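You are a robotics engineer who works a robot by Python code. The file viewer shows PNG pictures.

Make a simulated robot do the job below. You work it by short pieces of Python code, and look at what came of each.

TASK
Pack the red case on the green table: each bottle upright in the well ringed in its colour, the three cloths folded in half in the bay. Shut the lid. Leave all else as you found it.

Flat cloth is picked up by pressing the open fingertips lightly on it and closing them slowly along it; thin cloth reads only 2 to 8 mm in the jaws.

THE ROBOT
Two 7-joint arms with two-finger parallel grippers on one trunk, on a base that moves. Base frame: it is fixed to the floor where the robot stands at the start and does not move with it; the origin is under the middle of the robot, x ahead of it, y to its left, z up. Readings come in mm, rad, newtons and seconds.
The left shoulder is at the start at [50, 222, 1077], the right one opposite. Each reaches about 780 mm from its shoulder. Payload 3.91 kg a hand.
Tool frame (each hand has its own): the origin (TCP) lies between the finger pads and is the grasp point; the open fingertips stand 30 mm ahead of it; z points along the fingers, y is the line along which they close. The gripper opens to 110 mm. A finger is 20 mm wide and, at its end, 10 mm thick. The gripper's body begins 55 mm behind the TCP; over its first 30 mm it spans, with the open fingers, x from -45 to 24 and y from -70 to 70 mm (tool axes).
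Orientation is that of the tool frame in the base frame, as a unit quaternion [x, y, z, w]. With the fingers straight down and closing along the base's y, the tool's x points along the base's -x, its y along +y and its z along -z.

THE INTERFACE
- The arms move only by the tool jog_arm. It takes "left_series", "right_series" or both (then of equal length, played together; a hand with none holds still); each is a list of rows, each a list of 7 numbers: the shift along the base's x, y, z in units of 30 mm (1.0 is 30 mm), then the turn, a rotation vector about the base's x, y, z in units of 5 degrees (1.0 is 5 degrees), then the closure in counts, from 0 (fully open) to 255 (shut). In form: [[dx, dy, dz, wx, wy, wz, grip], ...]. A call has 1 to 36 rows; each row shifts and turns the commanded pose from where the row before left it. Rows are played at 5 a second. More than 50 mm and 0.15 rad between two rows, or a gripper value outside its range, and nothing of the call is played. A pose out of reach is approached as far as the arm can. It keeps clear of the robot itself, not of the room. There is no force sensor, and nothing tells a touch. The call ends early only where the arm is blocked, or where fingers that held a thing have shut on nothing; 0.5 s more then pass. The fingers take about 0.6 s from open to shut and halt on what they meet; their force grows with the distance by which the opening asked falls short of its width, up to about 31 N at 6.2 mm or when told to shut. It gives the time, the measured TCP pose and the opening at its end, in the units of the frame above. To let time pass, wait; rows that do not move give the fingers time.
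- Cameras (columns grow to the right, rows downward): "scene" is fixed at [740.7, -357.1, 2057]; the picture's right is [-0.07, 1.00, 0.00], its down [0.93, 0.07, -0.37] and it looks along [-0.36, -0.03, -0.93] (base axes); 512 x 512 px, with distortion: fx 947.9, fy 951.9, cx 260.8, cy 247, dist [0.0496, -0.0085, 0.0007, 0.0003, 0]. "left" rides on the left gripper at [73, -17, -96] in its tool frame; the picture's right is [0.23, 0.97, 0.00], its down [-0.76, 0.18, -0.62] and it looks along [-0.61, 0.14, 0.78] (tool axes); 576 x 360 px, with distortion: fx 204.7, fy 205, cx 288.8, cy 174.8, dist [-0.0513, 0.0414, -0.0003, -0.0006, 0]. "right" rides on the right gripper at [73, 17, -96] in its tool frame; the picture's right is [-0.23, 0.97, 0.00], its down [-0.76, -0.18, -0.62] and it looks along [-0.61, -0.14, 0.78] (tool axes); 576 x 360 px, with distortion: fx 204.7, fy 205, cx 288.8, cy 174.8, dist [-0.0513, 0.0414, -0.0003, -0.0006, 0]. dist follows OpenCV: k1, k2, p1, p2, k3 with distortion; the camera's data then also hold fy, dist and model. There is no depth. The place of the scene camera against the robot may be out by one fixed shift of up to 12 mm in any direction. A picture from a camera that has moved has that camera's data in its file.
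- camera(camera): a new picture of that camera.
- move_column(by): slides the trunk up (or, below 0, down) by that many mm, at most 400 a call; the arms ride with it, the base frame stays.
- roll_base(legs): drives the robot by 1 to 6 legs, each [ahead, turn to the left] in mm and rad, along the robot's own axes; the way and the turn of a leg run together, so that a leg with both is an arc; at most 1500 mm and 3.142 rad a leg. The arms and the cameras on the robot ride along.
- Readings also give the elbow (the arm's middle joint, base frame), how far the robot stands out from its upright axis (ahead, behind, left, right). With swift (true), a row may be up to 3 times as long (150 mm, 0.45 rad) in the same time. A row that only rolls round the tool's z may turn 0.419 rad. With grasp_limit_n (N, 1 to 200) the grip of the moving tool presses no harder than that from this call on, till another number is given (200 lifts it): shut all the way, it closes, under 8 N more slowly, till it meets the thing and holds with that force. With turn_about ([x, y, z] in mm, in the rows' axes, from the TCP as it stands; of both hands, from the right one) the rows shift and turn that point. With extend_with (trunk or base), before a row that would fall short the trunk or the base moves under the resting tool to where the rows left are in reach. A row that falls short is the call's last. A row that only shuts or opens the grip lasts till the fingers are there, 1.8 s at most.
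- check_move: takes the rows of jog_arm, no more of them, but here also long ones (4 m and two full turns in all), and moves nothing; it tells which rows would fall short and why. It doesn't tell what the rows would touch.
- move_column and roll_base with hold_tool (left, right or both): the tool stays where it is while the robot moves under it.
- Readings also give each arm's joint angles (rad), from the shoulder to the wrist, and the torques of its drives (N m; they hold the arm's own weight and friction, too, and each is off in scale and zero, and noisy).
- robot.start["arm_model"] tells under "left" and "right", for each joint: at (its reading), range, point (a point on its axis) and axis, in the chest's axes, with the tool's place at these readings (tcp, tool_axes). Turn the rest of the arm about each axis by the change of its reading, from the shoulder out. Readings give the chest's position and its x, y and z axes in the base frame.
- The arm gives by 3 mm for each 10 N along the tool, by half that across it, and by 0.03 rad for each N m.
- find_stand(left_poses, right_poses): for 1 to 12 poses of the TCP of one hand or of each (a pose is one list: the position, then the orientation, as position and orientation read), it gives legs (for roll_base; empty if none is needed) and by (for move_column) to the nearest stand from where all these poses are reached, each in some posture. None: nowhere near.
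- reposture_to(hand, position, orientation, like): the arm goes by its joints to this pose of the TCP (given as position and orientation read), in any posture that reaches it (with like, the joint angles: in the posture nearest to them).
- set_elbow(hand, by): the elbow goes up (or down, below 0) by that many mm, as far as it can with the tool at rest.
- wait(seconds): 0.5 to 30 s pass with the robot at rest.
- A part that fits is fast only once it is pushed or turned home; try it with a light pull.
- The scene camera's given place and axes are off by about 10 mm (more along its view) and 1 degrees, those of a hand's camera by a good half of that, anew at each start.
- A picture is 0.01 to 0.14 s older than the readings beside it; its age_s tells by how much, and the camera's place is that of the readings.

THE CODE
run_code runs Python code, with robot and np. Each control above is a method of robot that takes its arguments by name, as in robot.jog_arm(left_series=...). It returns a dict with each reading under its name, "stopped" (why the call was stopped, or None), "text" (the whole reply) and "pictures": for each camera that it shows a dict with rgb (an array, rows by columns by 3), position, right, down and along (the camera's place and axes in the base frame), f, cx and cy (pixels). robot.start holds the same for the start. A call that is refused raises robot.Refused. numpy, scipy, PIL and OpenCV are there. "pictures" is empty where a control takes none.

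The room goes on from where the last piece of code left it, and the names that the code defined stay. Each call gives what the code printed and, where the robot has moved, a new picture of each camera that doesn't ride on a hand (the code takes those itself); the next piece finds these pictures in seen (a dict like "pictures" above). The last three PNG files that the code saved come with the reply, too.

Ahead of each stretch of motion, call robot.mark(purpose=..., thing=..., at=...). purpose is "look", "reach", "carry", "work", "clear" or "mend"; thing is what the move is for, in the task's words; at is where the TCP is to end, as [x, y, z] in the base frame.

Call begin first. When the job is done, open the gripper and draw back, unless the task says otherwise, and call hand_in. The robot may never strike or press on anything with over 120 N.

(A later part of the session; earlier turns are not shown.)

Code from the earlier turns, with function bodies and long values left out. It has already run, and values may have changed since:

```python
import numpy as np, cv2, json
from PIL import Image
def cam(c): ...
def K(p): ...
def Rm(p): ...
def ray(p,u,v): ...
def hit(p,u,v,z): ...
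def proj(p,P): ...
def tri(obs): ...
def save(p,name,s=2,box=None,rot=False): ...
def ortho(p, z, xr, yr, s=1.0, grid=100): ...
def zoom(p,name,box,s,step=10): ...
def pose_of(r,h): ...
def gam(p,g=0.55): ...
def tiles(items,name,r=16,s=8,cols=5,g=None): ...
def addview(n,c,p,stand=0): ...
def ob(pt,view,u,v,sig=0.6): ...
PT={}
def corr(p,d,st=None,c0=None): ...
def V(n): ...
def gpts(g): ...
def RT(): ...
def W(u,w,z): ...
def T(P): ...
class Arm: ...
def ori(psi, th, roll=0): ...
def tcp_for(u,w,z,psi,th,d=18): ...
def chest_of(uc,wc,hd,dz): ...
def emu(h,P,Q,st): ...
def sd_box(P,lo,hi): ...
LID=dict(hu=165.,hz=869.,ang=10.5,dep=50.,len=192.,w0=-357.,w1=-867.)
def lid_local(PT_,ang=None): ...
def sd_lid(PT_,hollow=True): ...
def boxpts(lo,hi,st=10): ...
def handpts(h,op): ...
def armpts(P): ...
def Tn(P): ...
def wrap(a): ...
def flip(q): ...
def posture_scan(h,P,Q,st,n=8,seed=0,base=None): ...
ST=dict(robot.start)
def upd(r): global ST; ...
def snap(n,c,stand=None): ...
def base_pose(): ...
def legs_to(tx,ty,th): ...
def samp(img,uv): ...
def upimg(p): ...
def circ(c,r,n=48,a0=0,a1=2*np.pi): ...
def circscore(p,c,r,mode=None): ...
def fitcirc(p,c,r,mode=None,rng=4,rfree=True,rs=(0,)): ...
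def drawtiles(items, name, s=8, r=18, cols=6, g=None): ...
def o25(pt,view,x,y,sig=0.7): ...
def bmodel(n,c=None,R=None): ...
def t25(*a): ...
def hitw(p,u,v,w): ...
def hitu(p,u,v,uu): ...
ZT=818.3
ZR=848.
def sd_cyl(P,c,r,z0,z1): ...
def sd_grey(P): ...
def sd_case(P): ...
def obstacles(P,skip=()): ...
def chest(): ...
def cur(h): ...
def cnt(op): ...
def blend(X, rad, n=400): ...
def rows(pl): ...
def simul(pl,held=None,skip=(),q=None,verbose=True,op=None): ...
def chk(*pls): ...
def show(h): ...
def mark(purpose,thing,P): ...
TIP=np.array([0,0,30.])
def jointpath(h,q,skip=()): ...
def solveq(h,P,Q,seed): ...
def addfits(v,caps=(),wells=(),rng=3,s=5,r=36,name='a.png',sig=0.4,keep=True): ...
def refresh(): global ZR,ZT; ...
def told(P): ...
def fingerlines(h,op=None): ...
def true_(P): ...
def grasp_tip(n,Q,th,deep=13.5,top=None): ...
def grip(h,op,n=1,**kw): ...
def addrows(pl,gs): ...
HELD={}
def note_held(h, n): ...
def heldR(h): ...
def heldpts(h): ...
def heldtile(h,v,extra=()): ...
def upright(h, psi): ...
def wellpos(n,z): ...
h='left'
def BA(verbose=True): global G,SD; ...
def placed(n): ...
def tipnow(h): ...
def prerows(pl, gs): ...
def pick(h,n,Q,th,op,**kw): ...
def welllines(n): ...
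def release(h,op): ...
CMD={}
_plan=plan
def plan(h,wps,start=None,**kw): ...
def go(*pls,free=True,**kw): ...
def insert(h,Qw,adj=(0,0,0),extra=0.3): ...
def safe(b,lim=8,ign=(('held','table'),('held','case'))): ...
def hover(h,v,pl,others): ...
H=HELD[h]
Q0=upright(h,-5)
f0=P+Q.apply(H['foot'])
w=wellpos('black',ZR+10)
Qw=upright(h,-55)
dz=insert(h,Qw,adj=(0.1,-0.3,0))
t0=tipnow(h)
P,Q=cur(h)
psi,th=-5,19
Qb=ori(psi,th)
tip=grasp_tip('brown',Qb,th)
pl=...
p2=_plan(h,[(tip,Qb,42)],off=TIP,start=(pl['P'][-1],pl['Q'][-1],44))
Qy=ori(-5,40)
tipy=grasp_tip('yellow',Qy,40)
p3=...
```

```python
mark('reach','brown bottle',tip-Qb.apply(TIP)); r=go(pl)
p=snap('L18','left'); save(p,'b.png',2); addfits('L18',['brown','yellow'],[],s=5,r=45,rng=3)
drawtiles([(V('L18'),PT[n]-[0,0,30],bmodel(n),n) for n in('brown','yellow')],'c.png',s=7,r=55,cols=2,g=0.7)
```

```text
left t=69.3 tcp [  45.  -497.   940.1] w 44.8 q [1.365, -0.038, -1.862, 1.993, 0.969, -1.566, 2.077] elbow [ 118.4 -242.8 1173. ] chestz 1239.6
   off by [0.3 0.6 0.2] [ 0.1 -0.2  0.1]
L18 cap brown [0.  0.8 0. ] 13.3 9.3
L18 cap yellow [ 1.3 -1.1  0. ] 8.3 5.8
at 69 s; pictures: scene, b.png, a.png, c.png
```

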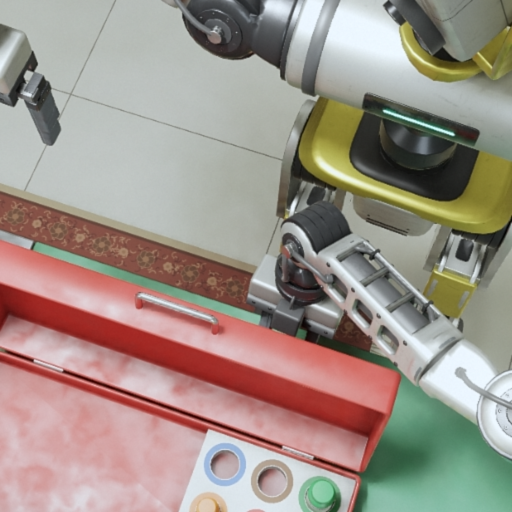

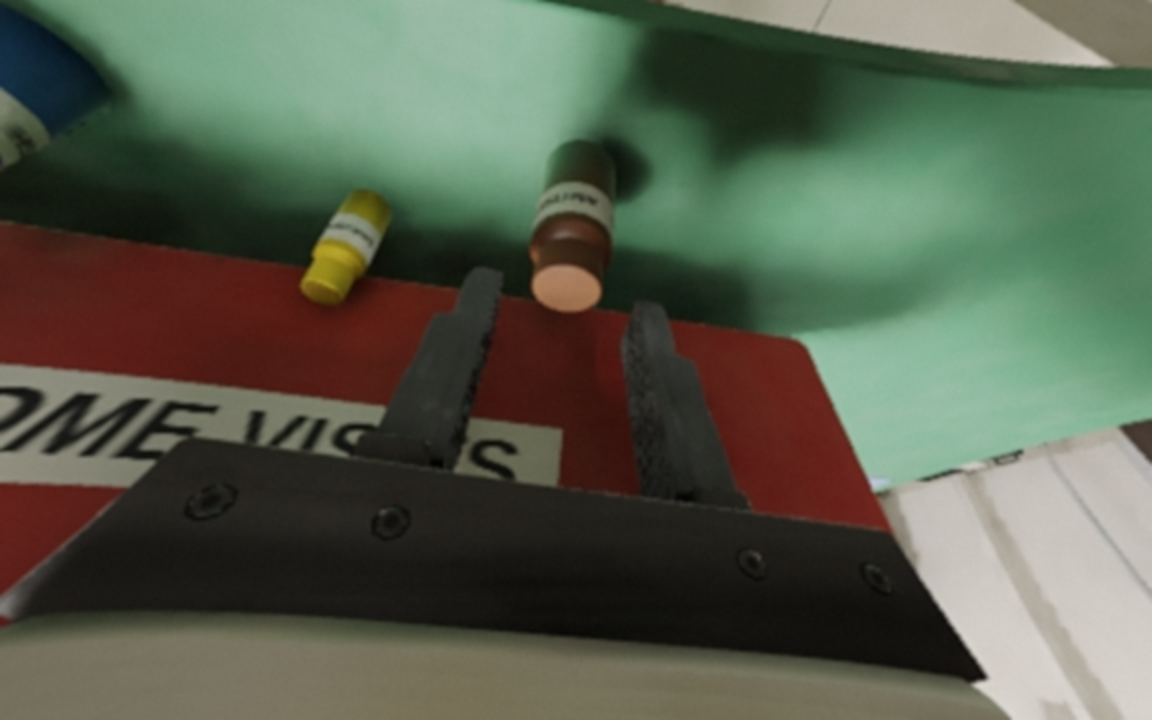

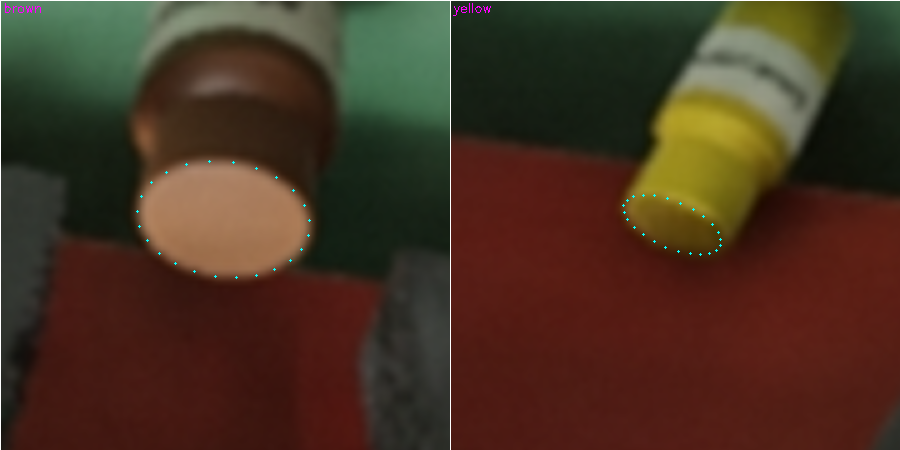

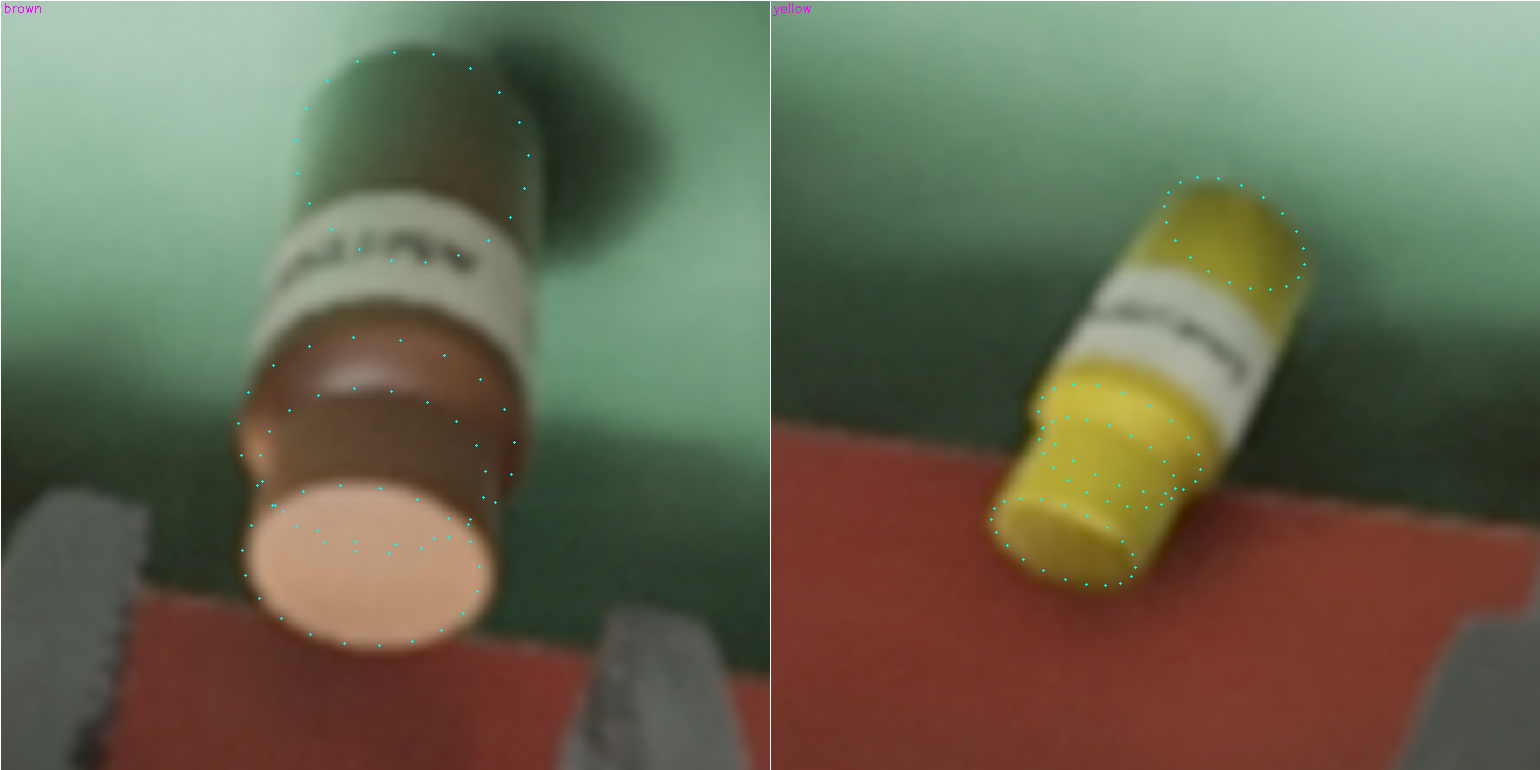

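```python
ob('label','L18',281,214.3,0.8)
BA(False); refresh(); print(T(PT['brown']),T(PT['yellow']),T(PT['label']),ZT,ZR)
pick(h,'brown',Qb,th,42)
H=HELD[h]; Q0=upright(h,-5); Qw=upright(h,-113); P,Q=cur(h); f0=P+Q.apply(H['foot']); w=wellpos('brown',ZR+10)
pl=plan(h,[(f0+RT().apply([-8,0,14]),Q0,None,10),(W(38,-380,836),ori(-15,15),None,30),(W(60,-285,838),ori(-40,9),None,45),(W(235,-285,915),upright(h,-95),None,70),(W(218,-400,922),Qw,None,30),(np.array([*w[:2],922]),Qw,None,22),(w,Qw)],off=H['foot'],vmax=40)
b=simul(pl,held=heldpts(h),skip=('brown',),op=27); t=chk(pl)
if 23<ST['left_gripper_width']<29 and safe(b,10) and 'every row' in t: hover(h,'L19',pl,['red'])
```

```text
[  61.9 -498.   895.5] [ 100.8 -610.1  884.1] [ 100.2 -491.   936.7] 819.8728776867439 848.4008199883539
tip [  63.4 -498.8  885.2]
 left rows 3 ikerr 0.2 margin (0.36, 2, 0) q [1.33, -0.03, -1.91, 1.93, 0.92, -1.5, 2.05] elbow [ 115.8 -240.7 1161.5]
   ['body-lid:13@3']
 left t=71.1 tcp [  53.7 -497.2  913.7] w 25.2 q [1.323, -0.03, -1.913, 1.936, 0.911, -1.51, 2.044] elbow [ 115.7 -240.4 1160. ] chestz 1239.6
   off by [0.1 0.8 0.1] [ 0.1 -0.2 -0.2]
 foot in tool [23.  -1.  91.3]
 left rows 25 ikerr 0.3 margin (0.12, 4, 7) q [1.61, 0.26, -1.99, 1.46, 1.94, -0.94, -0.89] elbow [ 126.1 -154.8 1243.5]
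   ['held-table:-0@0', 'held-case:10@25', 'body-lid:12@6', 'held-green:18@19', 'held-lid:25@24']
  check: every row is in reach
 left t=76.6 tcp [ 210.4 -455.2  952.7] w 25.2 q [1.578, 0.276, -1.932, 1.466, 1.883, -0.981, -0.86] elbow [ 125.2 -149.7 1232. ] chestz 1236.9
   off by [-0.3 -0.   0.5] [ 0.2 -0.1  0.2]
L19 well brown [-0.6  0.3  0. ] 26.7 8.0
L19 well red [-0.4  0.2  0. ] 23.8 9.9
foot - well [-0.2  0.3 10.4]
at 77 s; pictures: scene, b.png, c.png, a.png
```

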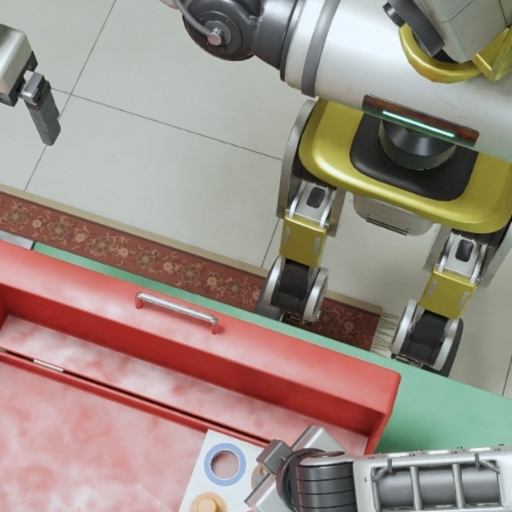

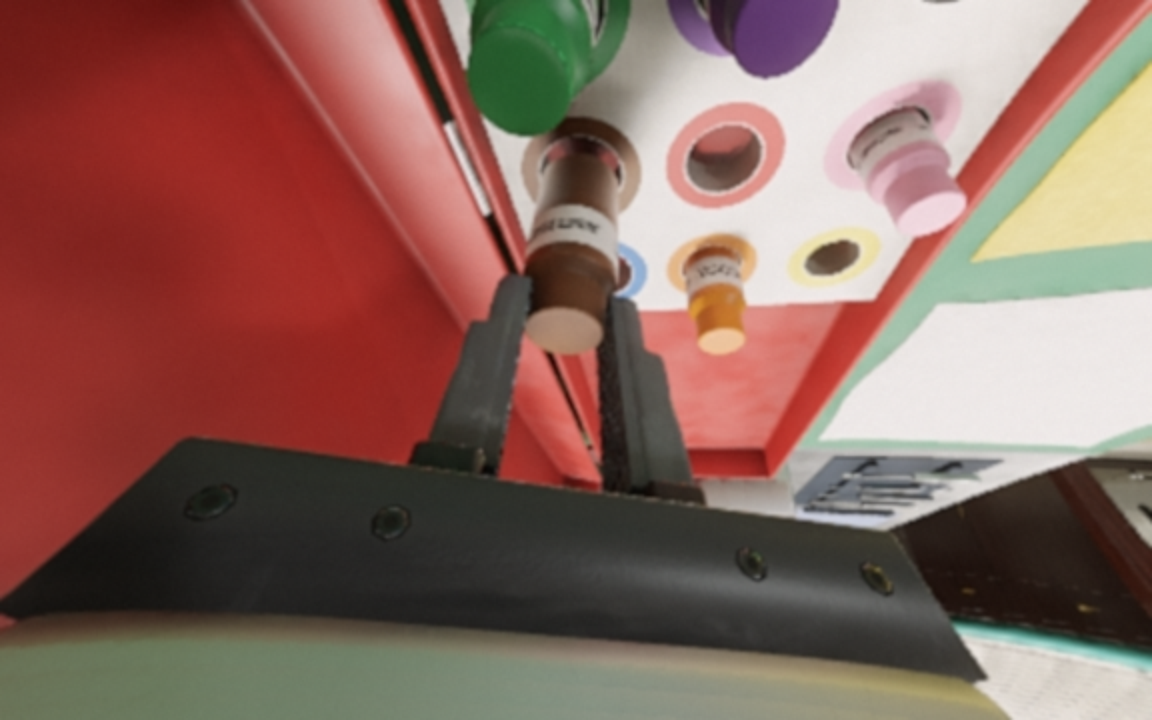

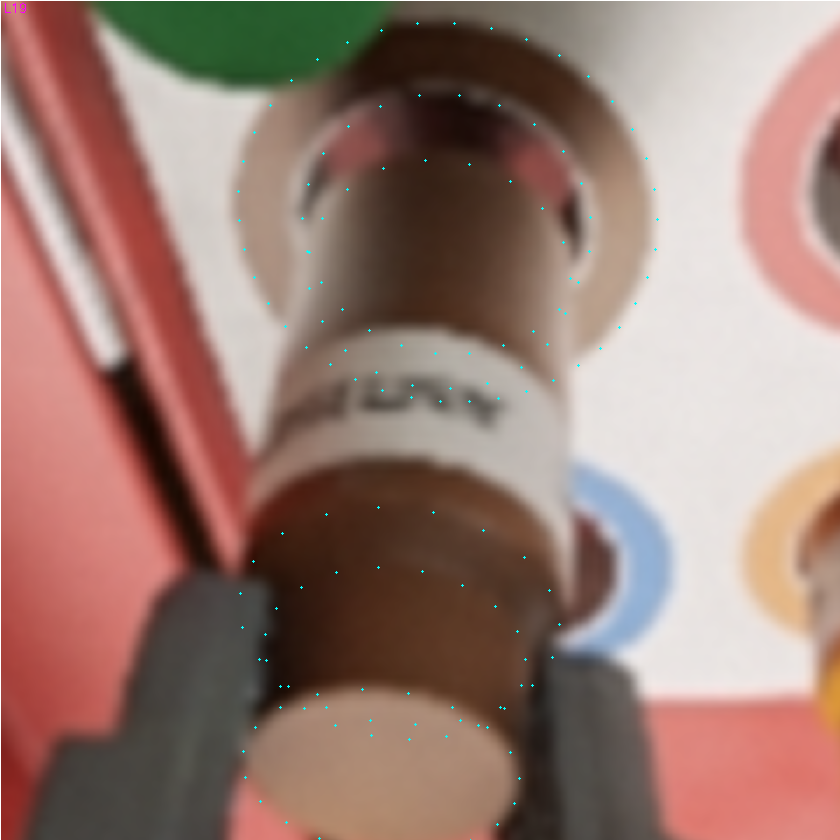

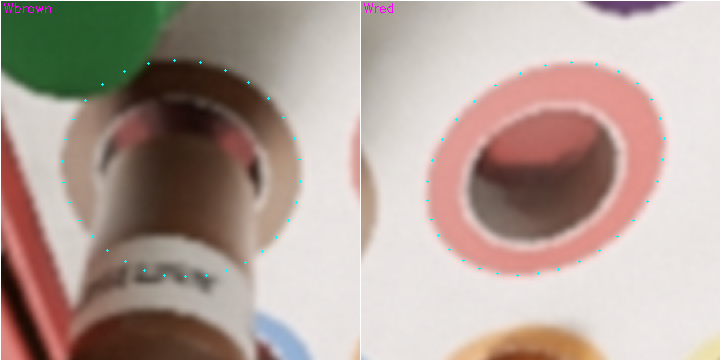

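```python
dz=insert(h,Qw,adj=(-0.5,0.1,0))
if dz<2.5:
    release(h,41)
    t0=tipnow(h); P,Q=cur(h); Qpark=ori(-55,15); tp=W(240,-190,1020)
    pl=plan(h,[(t0+RT().apply([5,10,55]),Q,41,35),(W(250,-330,985),ori(-85,17),70,80),(tp,Qpark,80)],off=TIP)
    b=simul(pl); t=chk(pl)
    if safe(b,10,(('fing','brown'),)) and 'every row' in t:
        mark('clear','brown bottle',pl['P'][-1]); r=go(pl)
        p=snap('L20','left'); save(p,'b.png',2)
```

```text
left t=77.9 tcp [ 210.7 -455.3  921.7] w 25.2 q [1.508, 0.25, -1.96, 1.408, 1.857, -0.937, -0.901] elbow [ 125.1 -157.  1216. ] chestz 1241.7
   off by [ 0.5 -0.3  0.4] [ 0.1 -0.1 -0.3]
 left t=78.5 tcp [ 210.6 -455.3  921.7] w 41.2 q [1.508, 0.25, -1.96, 1.41, 1.855, -0.935, -0.899] elbow [ 125.1 -157.  1216. ] chestz 1241.7
 left rows 13 ikerr 0.2 margin (0.45, 3, 12) q [1.98, 1.05, -2.12, 1.87, 1.76, -1.08, -0.18] elbow [  -3.5   43.3 1296.5]
   ['fing-brown:5@0', 'fing-lid:24@0', 'fing-case:24@0']
  check: every row is in reach
 left t=81.6 tcp [ 235.5 -183.9 1049.4] w 78.0 q [1.974, 1.054, -2.101, 1.868, 1.759, -1.089, -0.187] elbow [  -4.1   44.2 1294. ] chestz 1239.5
   off by [-0.1 -0.3  0.4] [ 0.  -0.1 -0.3]
at 82 s; pictures: scene, b.png
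```

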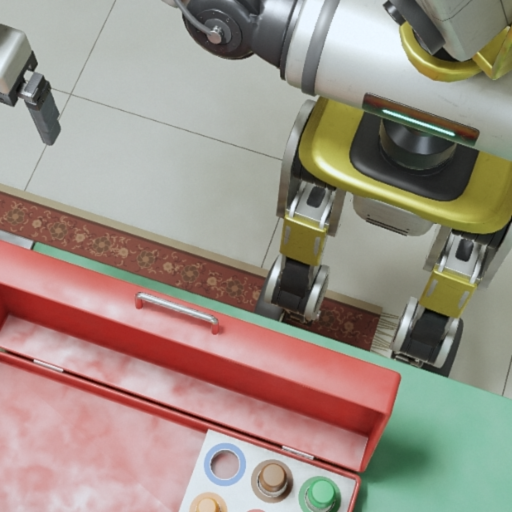

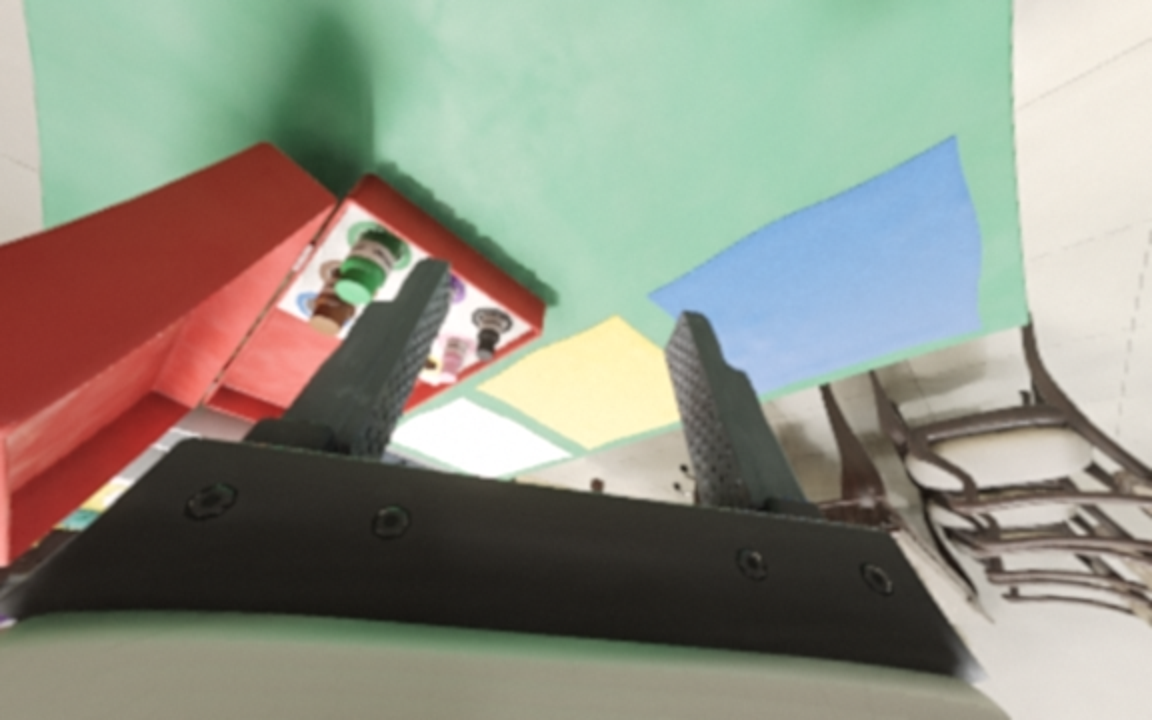

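```python
h='right'
def tipP(u,w,z,psi,th): Q=ori(psi,th); return W(u,w,z)-Q.apply(TIP),Q
for psi,th in((0,18),(-15,18),(-25,20),(-35,22),(-20,16)):
    Q=ori(psi,th); tip=grasp_tip('red',Q,th); f,b=handpts(h,40); P=tip-Q.apply(TIP); X=Tn(P+Q.apply(np.vstack([f,b]))); X2=Tn(P+Q.apply(np.vstack([f,b])-[0,0,40]))
    print(psi,th,'lid',round(sd_lid(X).min()),'grey',round(sd_grey(X).min()),round(sd_grey(X2).min()))
Ph,Qh=tipP(22,-785,1150,0,3)
for seed in ([1.8,1.8,-2.2,2.3,1.2,-1.5,0.5],[2.2,1.8,-2.2,2.3,1.5,-1.8,0.5],[1.2,1.9,-1.2,2.3,1.5,-1.8,0.5],[0.5,2.0,-0.5,2.3,1.8,-1.8,0.5]):
    q=solveq(h,Ph,Qh,seed)
```

```text
0 18 lid 16 grey 7 7
-15 18 lid 13 grey 9 12
-25 20 lid 14 grey 16 24
-35 22 lid 10 grey 29 39
-20 16 lid 9 grey 9 13
[2.2, 1.61, -1.64, 2.29, 1.91, -1.96, 0.7] 0.0 elbow [-197.3 -940.7 1243.5]
[2.34, 1.61, -1.77, 2.29, 1.91, -1.96, 0.7] 0.0 elbow [-196.5 -940.7 1242.2]
[1.42, 1.62, -0.88, 2.29, 1.92, -1.92, 0.69] 0.01 elbow [-202.6 -940.3 1252. ]
[0.62, 1.85, -0.21, 2.29, 2.0, -1.69, 0.59] 0.0 elbow [-234.3 -927.9 1314.7]
at 82 s; pictures: none, as the robot has not moved
```

```python
def virt_held(h,n,P,Q):
    foot=Q.inv().apply(told(np.array([*PT[n][:2],ZT]))-P); ax=Q.inv().apply([0,0,1.]); foot[1]=0; ax[1]=0
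    HELD[h]=dict(n=n,foot=foot,ax=ax/np.linalg.norm(ax),h=PT[n][2]-ZT)
def red_down(start):
    Q=ori(-30,22); tip=grasp_tip('red',Q,22)
    return _plan(h,[(W(22,-790,985),ori(-5,3),42,40),(tip-Q.apply([0,0,55]),ori(-28,18),42,20),(tip-Q.apply([0,0,28]),Q,42)],off=TIP,start=start,vmax=38),tip,Q
def red_carry(start,psi=75):
    H=HELD[h]; P,Q=start[:2]; f0=P+Q.apply(H['foot']); Qw=upright(h,psi); w=wellpos('red',ZR+10)
    return _plan(h,[(f0+RT().apply([-12,6,30]),Q,None,20),(W(8,-790,915),ori(-10,5),None,30),(W(5,-780,1060),ori(10,2),None,50),(W(70,-720,1135),ori(35,10),None,60),(W(230,-560,1130),upright(h,psi-10),None,70),(np.array([*w[:2],990]),Qw,None,60),(w,Qw)],off=H['foot'],start=start,vmax=42),Qw
for seed in ([1.42,1.62,-0.88,2.29,1.92,-1.92,0.69],[0.62,1.85,-0.21,2.29,2.0,-1.69,0.59],[2.34,1.61,-1.77,2.29,1.91,-1.96,0.7],[2.8,1.8,-2.1,2.29,1.91,-1.96,0.7]):
    q=solveq(h,Ph,Qh,seed)
    p1,tip,Q=red_down((Ph,Qh,110)); simul(p1,q=q)
    p2=_plan(h,[(tip,Q,40)],off=TIP,start=(p1['P'][-1],p1['Q'][-1],42)); simul(p2,q=p1['q'],skip=('red',))
    virt_held(h,'red',p2['P'][-1],Q); p3,Qw=red_carry((p2['P'][-1],Q,0)); simul(p3,q=p2['q'],skip=('red',),held=heldpts(h),op=22)
    print(p3['els'][::3].round().tolist())
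```

```text
[1.42, 1.62, -0.88, 2.29, 1.92, -1.92, 0.69] 0.01 elbow [-202.6 -940.3 1252. ]
 right rows 11 ikerr 0.4 margin (0.08, 6, 0) q [0.96, 1.7, -1.59, 2.37, 0.72, -1.01, 1.46] elbow [-220.7 -939.1 1249.9]
   ['body-lid:15@7', 'fing-red:19@11', 'body-grey:29@9']
 right rows 3 ikerr 0.2 margin (0.15, 4, 0) q [0.93, 1.63, -1.62, 2.28, 0.66, -0.96, 1.49] elbow [-204.4 -940.5 1237.6]
   ['body-lid:14@3', 'body-grey:24@3', 'fing-lid:27@3']
 right rows 26 ikerr 0.3 margin (0.05, 6, 13) q [1.08, 0.41, -1.23, 1.45, 1.27, -1.28, -0.43] elbow [  54.9 -755.6 1113.3]
   ['arm-grey:-17@15', 'arm-lid:-4@26', 'held-table:0@0', 'held-case:10@26', 'body-lid:14@5', 'body-grey:24@0', 'fing-brown:29@26']
[[-204.0, -940.0, 1238.0], [-232.0, -937.0, 1258.0], [-234.0, -937.0, 1260.0], [-206.0, -940.0, 1251.0], [-110.0, -930.0, 1244.0], [-12.0, -882.0, 1239.0], [50.0, -817.0, 1222.0], [71.0, -771.0, 1178.0], [60.0, -758.0, 1126.0]]
[0.62, 1.85, -0.21, 2.29, 2.0, -1.69, 0.59] 0.01 elbow [-234.1 -928.  1314.2]
 right rows 11 ikerr 0.1 margin (0.1, 4, 8) q [0.42, 1.72, -1.09, 2.37, 0.71, -0.96, 1.53] elbow [-207.4 -939.  1267.4]
   ['body-lid:15@7', 'fing-red:19@11', 'body-grey:29@9']
 right rows 3 ikerr 0.2 margin (0.15, 4, 0) q [0.4, 1.64, -1.11, 2.28, 0.65, -0.94, 1.53] elbow [-197.9 -940.7 1245.2]
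   ['body-lid:14@3', 'body-grey:24@3', 'fing-lid:27@3']
 right rows 26 ikerr 154.6 margin (0.05, 2, 26) q [-1.06, 2.52, 0.7, 1.93, 2.01, -0.46, -0.46] elbow [  25.7 -816.5 1348.5]
   ['held-table:0@0', 'held-case:10@26', 'body-lid:14@5', 'body-grey:24@0', 'fing-brown:29@26']
[[-198.0, -941.0, 1245.0], [-215.0, -936.0, 1285.0], [-223.0, -933.0, 1301.0], [-218.0, -935.0, 1288.0], [-196.0, -897.0, 1395.0], [-112.0, -855.0, 1434.0], [-9.0, -816.0, 1400.0], [26.0, -813.0, 1354.0], [26.0, -816.0, 1350.0]]
[2.34, 1.61, -1.77, 2.29, 1.91, -1.96, 0.7] 0.01 elbow [-196.5 -940.7 1242.2]
 right rows 11 ikerr 0.3 margin (0.04, 6, 0) q [1.94, 1.79, -2.47, 2.37, 0.72, -1.13, 1.3] elbow [-249.  -933.1 1205.6]
   ['body-lid:15@7', 'fing-red:19@11', 'body-grey:29@9']
 right rows 3 ikerr 0.3 margin (0.05, 3, 3) q [1.87, 1.68, -2.51, 2.28, 0.67, -1.02, 1.41] elbow [-220.  -938.6 1217.8]
   ['body-lid:14@3', 'body-grey:24@3', 'fing-lid:27@3']
 right rows 26 ikerr 0.2 margin (0.05, 3, 0) q [1.52, 0.41, -1.89, 1.45, 1.71, -0.87, -0.39] elbow [  83.6 -758.1 1218.7]
   ['held-table:0@0', 'held-case:10@26', 'body-lid:14@5', 'body-grey:24@0', 'fing-brown:29@26']
[[-220.0, -939.0, 1218.0], [-257.0, -931.0, 1207.0], [-241.0, -935.0, 1213.0], [-200.0, -941.0, 1237.0], [-141.0, -932.0, 1290.0], [-63.0, -896.0, 1332.0], [15.0, -838.0, 1332.0], [66.0, -785.0, 1292.0], [82.0, -763.0, 1235.0]]
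[2.65, 1.61, -2.08, 2.29, 1.9, -1.98, 0.71] 0.06 elbow [-194.4 -940.8 1238.9]
 right rows 11 ikerr 0.3 margin (0.03, 6, 0) q [2.01, 1.81, -2.53, 2.37, 0.72, -1.15, 1.28] elbow [-252.6 -931.5 1199.1]
   ['body-lid:15@7', 'fing-red:19@11', 'body-grey:29@9']
 right rows 3 ikerr 0.2 margin (0.02, 3, 3) q [1.9, 1.68, -2.54, 2.28, 0.67, -1.02, 1.4] elbow [-221.  -938.4 1216.4]
   ['body-lid:14@3', 'body-grey:24@3', 'fing-lid:27@3']
 right rows 26 ikerr 0.2 margin (0.02, 3, 0) q [1.53, 0.41, -1.9, 1.45, 1.73, -0.86, -0.39] elbow [  84.1 -757.3 1221.3]
   ['held-table:0@0', 'held-case:10@26', 'body-lid:14@5', 'body-grey:24@0', 'fing-brown:29@26']
[[-221.0, -938.0, 1216.0], [-258.0, -931.0, 1204.0], [-241.0, -935.0, 1211.0], [-200.0, -941.0, 1237.0], [-142.0, -932.0, 1291.0], [-65.0, -896.0, 1334.0], [14.0, -837.0, 1335.0], [66.0, -785.0, 1295.0], [83.0, -762.0, 1238.0]]
at 82 s; pictures: none, as the robot has not moved
```

```python
for tp,seed in (((22,-775,1150,0,10),[2.3,1.6,-1.8,2.3,1.9,-1.8,0.7]),((30,-770,1200,0,15),[2.4,1.6,-1.8,2.3,1.9,-1.8,0.7])):
    Ph,Qh=tipP(*tp); q=solveq(h,Ph,Qh,seed); jointpath(h,q)
    p1,tip,Q=red_down((Ph,Qh,110)); simul(p1,q=q)
```

```text
[2.36, 1.67, -1.74, 2.39, 1.87, -1.91, 0.73] 0.02 elbow [-209.8 -940.  1230.1]
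   [  33.4 -802.2 1318.1] 73 227 [-231.7 -876.4 1420. ]
   [  67.1 -743.8 1339. ] 126 212 [-267.1 -889.1 1388.9]
   [  94.3 -724.  1411. ] 171 191 [-289.2 -900.8 1351.5]
   [ 112.  -765.2 1477.2] 182 166 [-297.4 -911.2 1312.9]
   [ 131.5 -835.5 1482.8] 144 140 [-292.5 -920.2 1277.8]
   [ 154.7 -876.6 1417.9] 107 118 [-277.4 -927.7 1250. ]
   [ 157.2 -858.4 1316.9] 42 103 [-255.7 -933.5 1232.3]
   [ 109.9 -806.6 1226.2] 62 96 [-231.7 -937.7 1225.8]
   [  16.8 -775.  1179.5] 49 96 [-209.8 -940.  1230.1]
 right rows 11 ikerr 0.3 margin (0.07, 4, 3) q [1.94, 1.79, -2.47, 2.37, 0.72, -1.13, 1.3] elbow [-249.2 -933.  1205.3]
   ['body-lid:15@7', 'fing-red:19@11', 'body-grey:29@9']
[2.49, 1.59, -1.7, 2.32, 1.96, -1.95, 0.77] 0.05 elbow [-193.9 -940.6 1250.1]
   [  33.4 -802.2 1318.1] 73 227 [-231.7 -876.4 1420. ]
   [  66.9 -742.5 1347.1] 132 215 [-268.4 -890.7 1385.6]
   [  89.7 -724.6 1430. ] 180 196 [-289.2 -903.6 1344.9]
   [ 100.9 -769.5 1504.3] 194 173 [-293.6 -914.9 1304.4]
   [ 119.  -840.  1514.4] 162 149 [-283.6 -924.3 1269.7]
   [ 147.5 -874.7 1455.3] 135 131 [-263.3 -931.8 1245.5]
   [ 156.9 -848.6 1362.2] 77 118 [-237.8 -937.  1234.3]
   [ 113.8 -795.2 1276.3] 87 113 [-212.9 -940.  1236.4]
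   [  22.2 -770.  1229. ] 54 115 [-193.9 -940.6 1250.1]
 right rows 13 ikerr 0.3 margin (0.04, 3, 13) q [2.01, 1.81, -2.53, 2.37, 0.72, -1.15, 1.28] elbow [-252.7 -931.5 1199. ]
   ['body-lid:15@9', 'fing-red:19@13', 'body-grey:29@11']
at 82 s; pictures: none, as the robot has not moved
```

```python
def red_down(start):
    Q=ori(-30,22); tip=grasp_tip('red',Q,22)
    return _plan(h,[(W(22,-780,1110),ori(0,6),70,60),(W(22,-790,985),ori(-5,3),42,40),(tip-Q.apply([0,0,55]),ori(-28,18),42,20),(tip-Q.apply([0,0,28]),Q,42)],off=TIP,start=start,vmax=38),tip,Q
for tp,seed in (((80,-720,1225,0,18),[2.4,1.3,-1.8,2.3,1.9,-1.8,0.7]),((100,-700,1225,10,20),[2.3,1.2,-1.9,2.3,1.9,-1.8,0.7])):
    Ph,Qh=tipP(*tp); q=solveq(h,Ph,Qh,seed); jointpath(h,q)
    p1,tip,Q=red_down((Ph,Qh,110)); simul(p1,q=q)
```

```text
[2.48, 1.32, -1.74, 2.24, 1.95, -1.79, 0.9] 0.11 elbow [-144.9 -928.6 1310.6]
   [  33.4 -802.2 1318.1] 73 227 [-231.7 -876.4 1420. ]
   [  66.9 -744.8 1343.4] 128 207 [-264.  -896.1 1378.4]
   [  92.5 -725.  1423.1] 171 180 [-276.  -912.7 1332.9]
   [ 112.1 -760.6 1495.1] 180 151 [-268.5 -925.7 1291.8]
   [ 144.9 -811.6 1509.3] 153 124 [-245.8 -934.8 1262.5]
   [ 187.7 -822.3 1462.7] 148 105 [-214.3 -939.7 1249.6]
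   [ 203.9 -781.  1382.9] 125 97 [-182.1 -940.3 1254.9]
   [ 162.2 -730.6 1302. ] 142 101 [-156.8 -936.5 1276.8]
   [  70.7 -720.  1253.6] 115 117 [-144.9 -928.6 1310.6]
 right rows 14 ikerr 0.2 margin (0.04, 3, 14) q [2.01, 1.82, -2.53, 2.37, 0.72, -1.15, 1.28] elbow [-252.9 -931.4 1198.6]
   ['body-lid:15@10', 'fing-red:19@14', 'body-grey:29@12']
[2.45, 1.28, -1.74, 2.21, 1.94, -1.69, 0.75] 0.04 elbow [-134.2 -924.7 1318. ]
   [  33.4 -802.2 1318.1] 73 227 [-231.7 -876.4 1420. ]
   [  66.1 -745.9 1341.1] 126 205 [-262.7 -897.  1377.4]
   [  92.5 -725.  1417.7] 166 176 [-273.  -914.1 1331.4]
   [ 114.5 -757.1 1488.5] 174 145 [-263.7 -927.2 1290.4]
   [ 150.1 -803.5 1504.8] 148 117 [-239.  -936.  1261.7]
   [ 195.8 -810.7 1462.5] 147 98 [-205.9 -940.2 1250.2]
   [ 215.6 -767.1 1386.1] 133 91 [-172.3 -939.7 1257.4]
   [ 178.1 -714.6 1305.5] 146 95 [-146.2 -934.5 1281.6]
   [  89.9 -701.8 1253.2] 138 114 [-134.2 -924.7 1318. ]
 right rows 14 ikerr 0.2 margin (0.04, 3, 14) q [2.01, 1.81, -2.53, 2.37, 0.72, -1.15, 1.28] elbow [-252.7 -931.5 1199. ]
   ['body-lid:15@10', 'fing-red:19@14', 'body-grey:29@12']
at 82 s; pictures: none, as the robot has not moved
```

```python
Ph,Qh=tipP(78,-725,1222,0,17); q=solveq(h,Ph,Qh,[2.33,1.33,-1.7,2.25,1.9,-1.8,0.85])
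mark('reach','red bottle',Ph)
r=upd(robot.reposture_to(hand='right',position=list(map(float,Ph)),orientation=list(map(float,Qh.as_quat())),like=list(map(float,q)))); show(h); CMD[h]=(Ph,Qh)
p=snap('R3','right'); save(p,'a.png',2.5)
P,Q=cur(h); print(Q.inv().apply(p['position']-P))
p1,tip,Qr=red_down((Ph,Qh,110)); simul(p1); chk(p1)
```

```text
[2.39, 1.34, -1.65, 2.23, 1.95, -1.82, 0.9] 0.01 elbow [-143.1 -930.1 1303. ]
 right t=87.1 tcp [  69.4 -725.2 1251.1] w 110.0 q [2.459, 1.332, -1.724, 2.229, 1.957, -1.805, 0.89] elbow [-145.7 -930.  1307. ] chestz 1239.4
[ 72.4  16.8 -94.7]
 right rows 14 ikerr 0.2 margin (0.06, 3, 14) q [1.99, 1.81, -2.51, 2.37, 0.72, -1.14, 1.28] elbow [-251.5 -932.1 1201. ]
   ['body-lid:15@10', 'fing-red:19@14', 'body-grey:29@12']
  check: every row is in reach
at 87 s; pictures: scene, a.png
```

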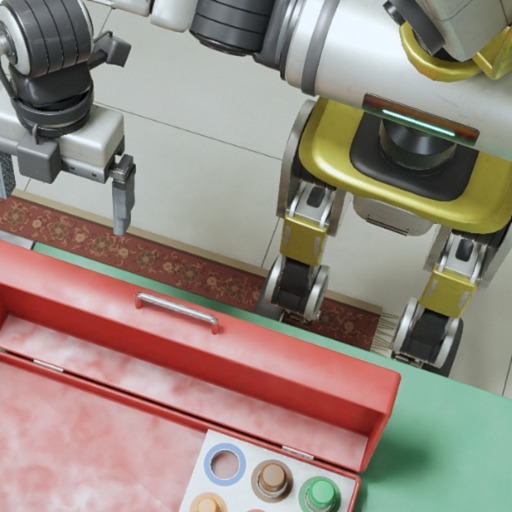

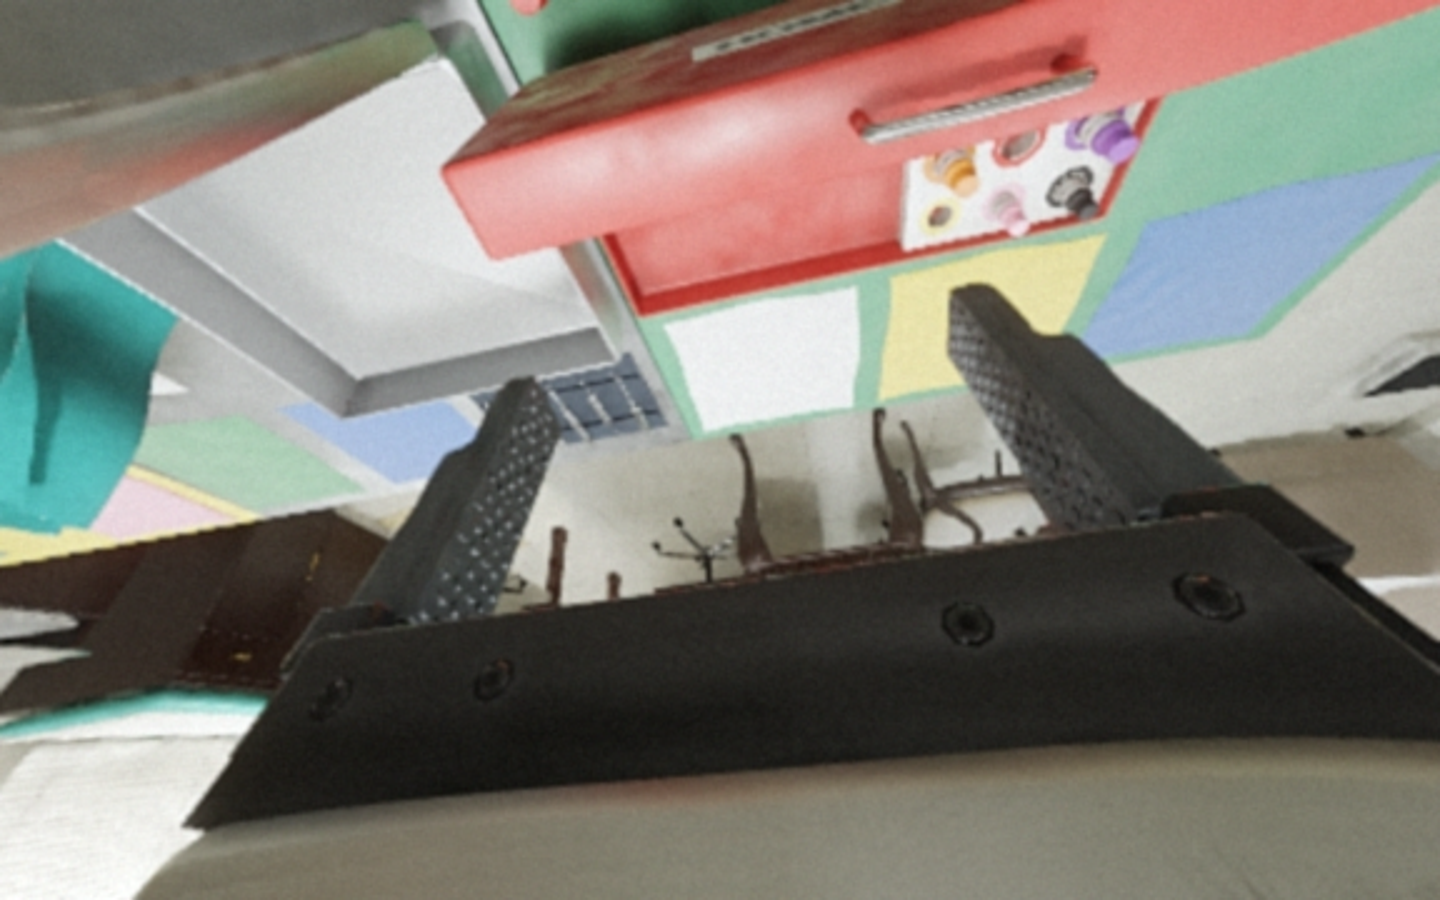

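```python
def lidW(al,w,dp,ang=None,hu=None,hz=None):
    a=np.radians(LID['ang'] if ang is None else ang); hu=LID['hu'] if hu is None else hu; hz=LID['hz'] if hz is None else hz
    return W(hu-al*np.sin(a)-dp*np.cos(a),w,hz+al*np.cos(a)-dp*np.sin(a))
def boxlines(f,A,Wd,D,n=25):
    L=[]
    for a in A:
        for w_ in Wd: L.append(np.linspace(f(a,w_,D[0]),f(a,w_,D[1]),6))
        for d in D: L.append(np.linspace(f(a,Wd[0],d),f(a,Wd[1],d),n))
    for w_ in Wd:
        for d in D: L.append(np.linspace(f(A[0],w_,d),f(A[1],w_,d),n))
    return L
def overlay(p,lines,name,s=2.5,g=None):
    im=cv2.warpAffine(gam(p,g) if g else p['rgb'],np.array([[s,0,0],[0,s,0]],float),(int(p['rgb'].shape[1]*s),int(p['rgb'].shape[0]*s)),flags=cv2.INTER_CUBIC)
    for L in lines:
        L=np.atleast_2d(L); X=(L-p['position'])@Rm(p).T; ok=(X[:,2]>0)&(np.hypot(X[:,0],X[:,1])<1.7*X[:,2])
        for q in proj(p,L)[ok]*s: cv2.circle(im,(int(round(q[0])),int(round(q[1]))),2,(0,255,255),-1)
    Image.fromarray(im).save(name)
LL=boxlines(lidW,(0,LID['len']),(LID['w0'],LID['w1']),(0,LID['dep']))+boxlines(lambda a,w_,d:lidW(a,w_,d,10.5,80,896),(0,330),(-895,-1350),(0,24))
overlay(V('R3'),LL,'a.png'); overlay(V('R2'),LL,'b.png')
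for n,q_ in dict(wc1=(857,286),wc2=(664,324),yc2=(1105,236)).items(): o25(n,'R3',*q_,0.8)
addfits('R3',[],['yellow'],name='c.png')
```

```text
R3 well yellow [ 0.6 -1.6  0. ] 11.7 12.2
at 87 s; pictures: a.png, b.png, c.png
```

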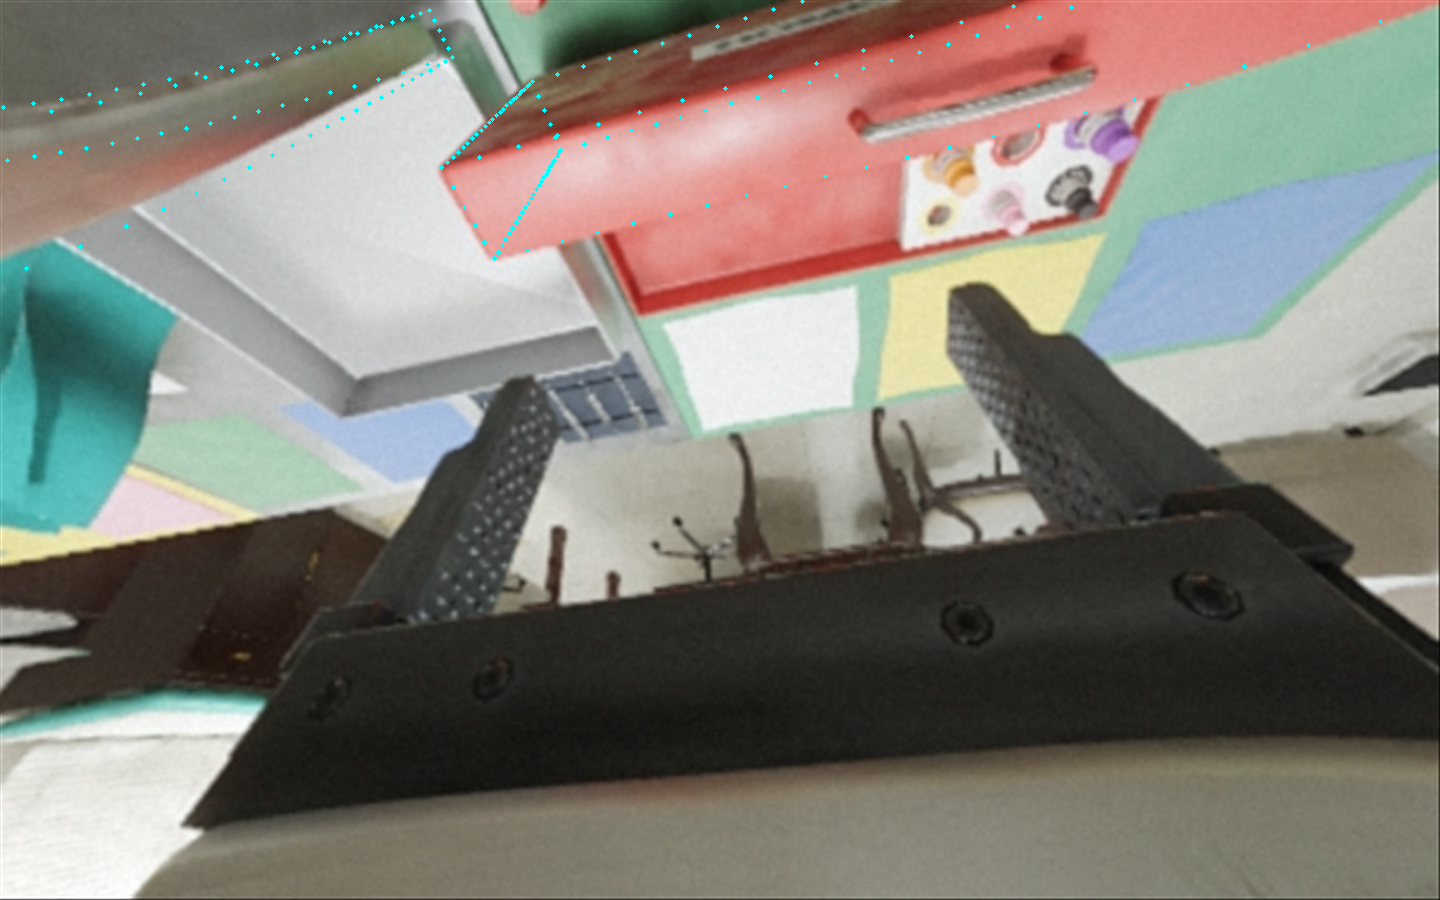

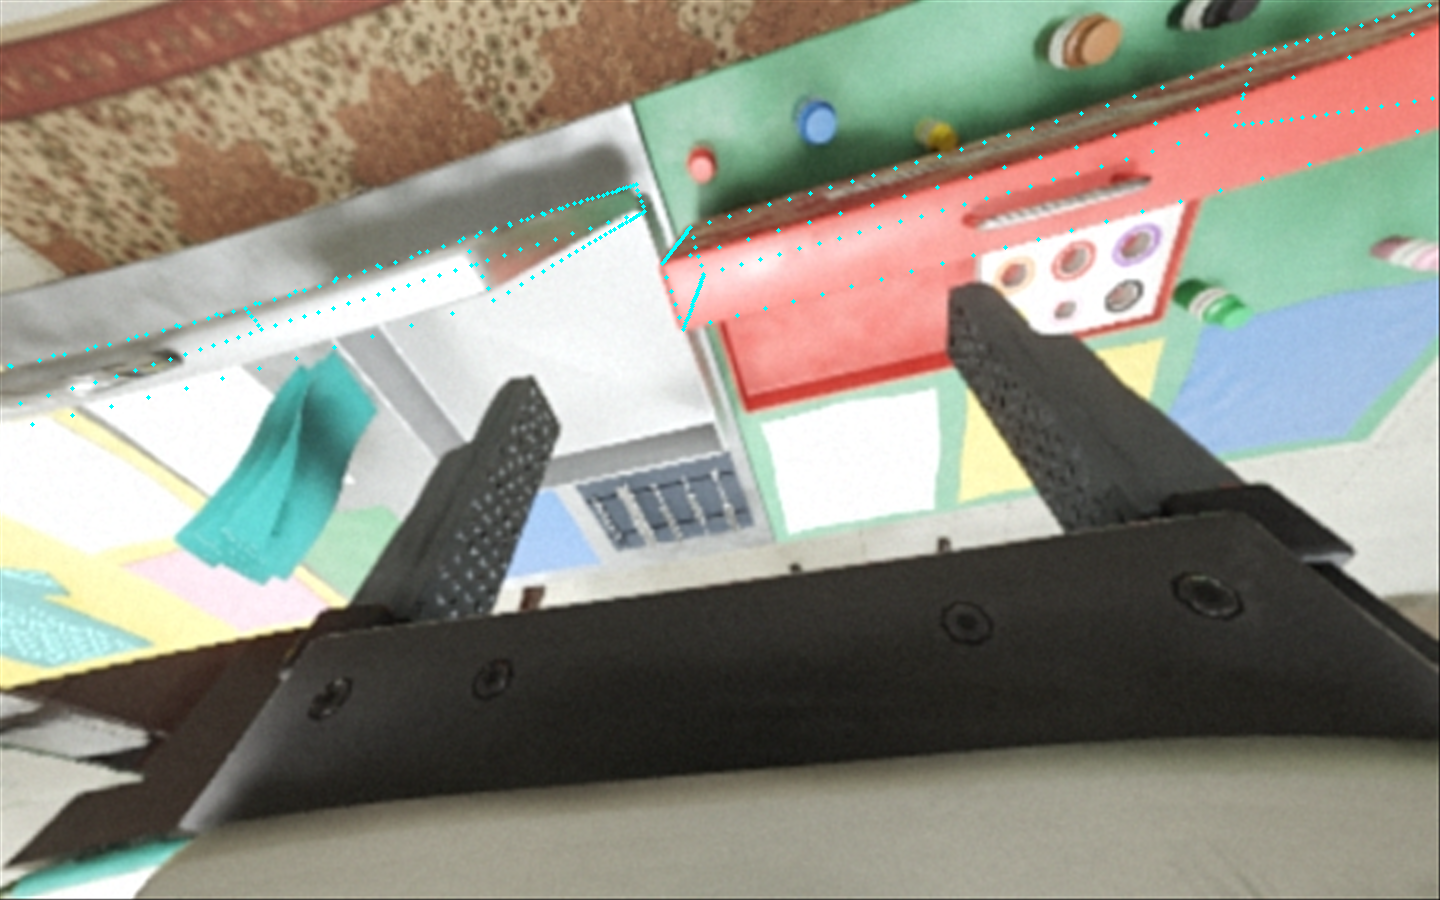

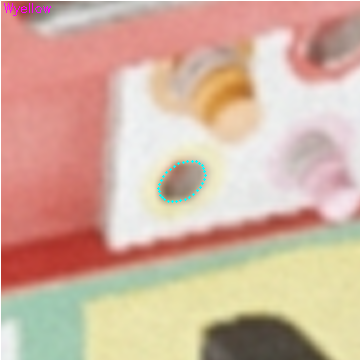

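```python
mark('reach','red bottle',tip-Qr.apply(TIP)); r=go(p1)
p=snap('R4','right'); save(p,'b.png',2); addfits('R4',['red','blue'],[],s=5,r=45,rng=5)
```

```text
right t=90.4 tcp [  42.6 -822.6  933.2] w 42.0 q [1.632, 1.731, -2.21, 2.363, 0.719, -1.077, 1.372] elbow [-236. -937. 1226.] chestz 1239.6
   off by [ 0.1 -0.2 -0.6] [-0.2  0.1  0.1]
R4 cap red [ 0.8 -1.3  0. ] 10.7 8.4
R4 cap blue [0.4 0.  0. ] 13.3 5.9
at 90 s; pictures: scene, b.png, a.png
```

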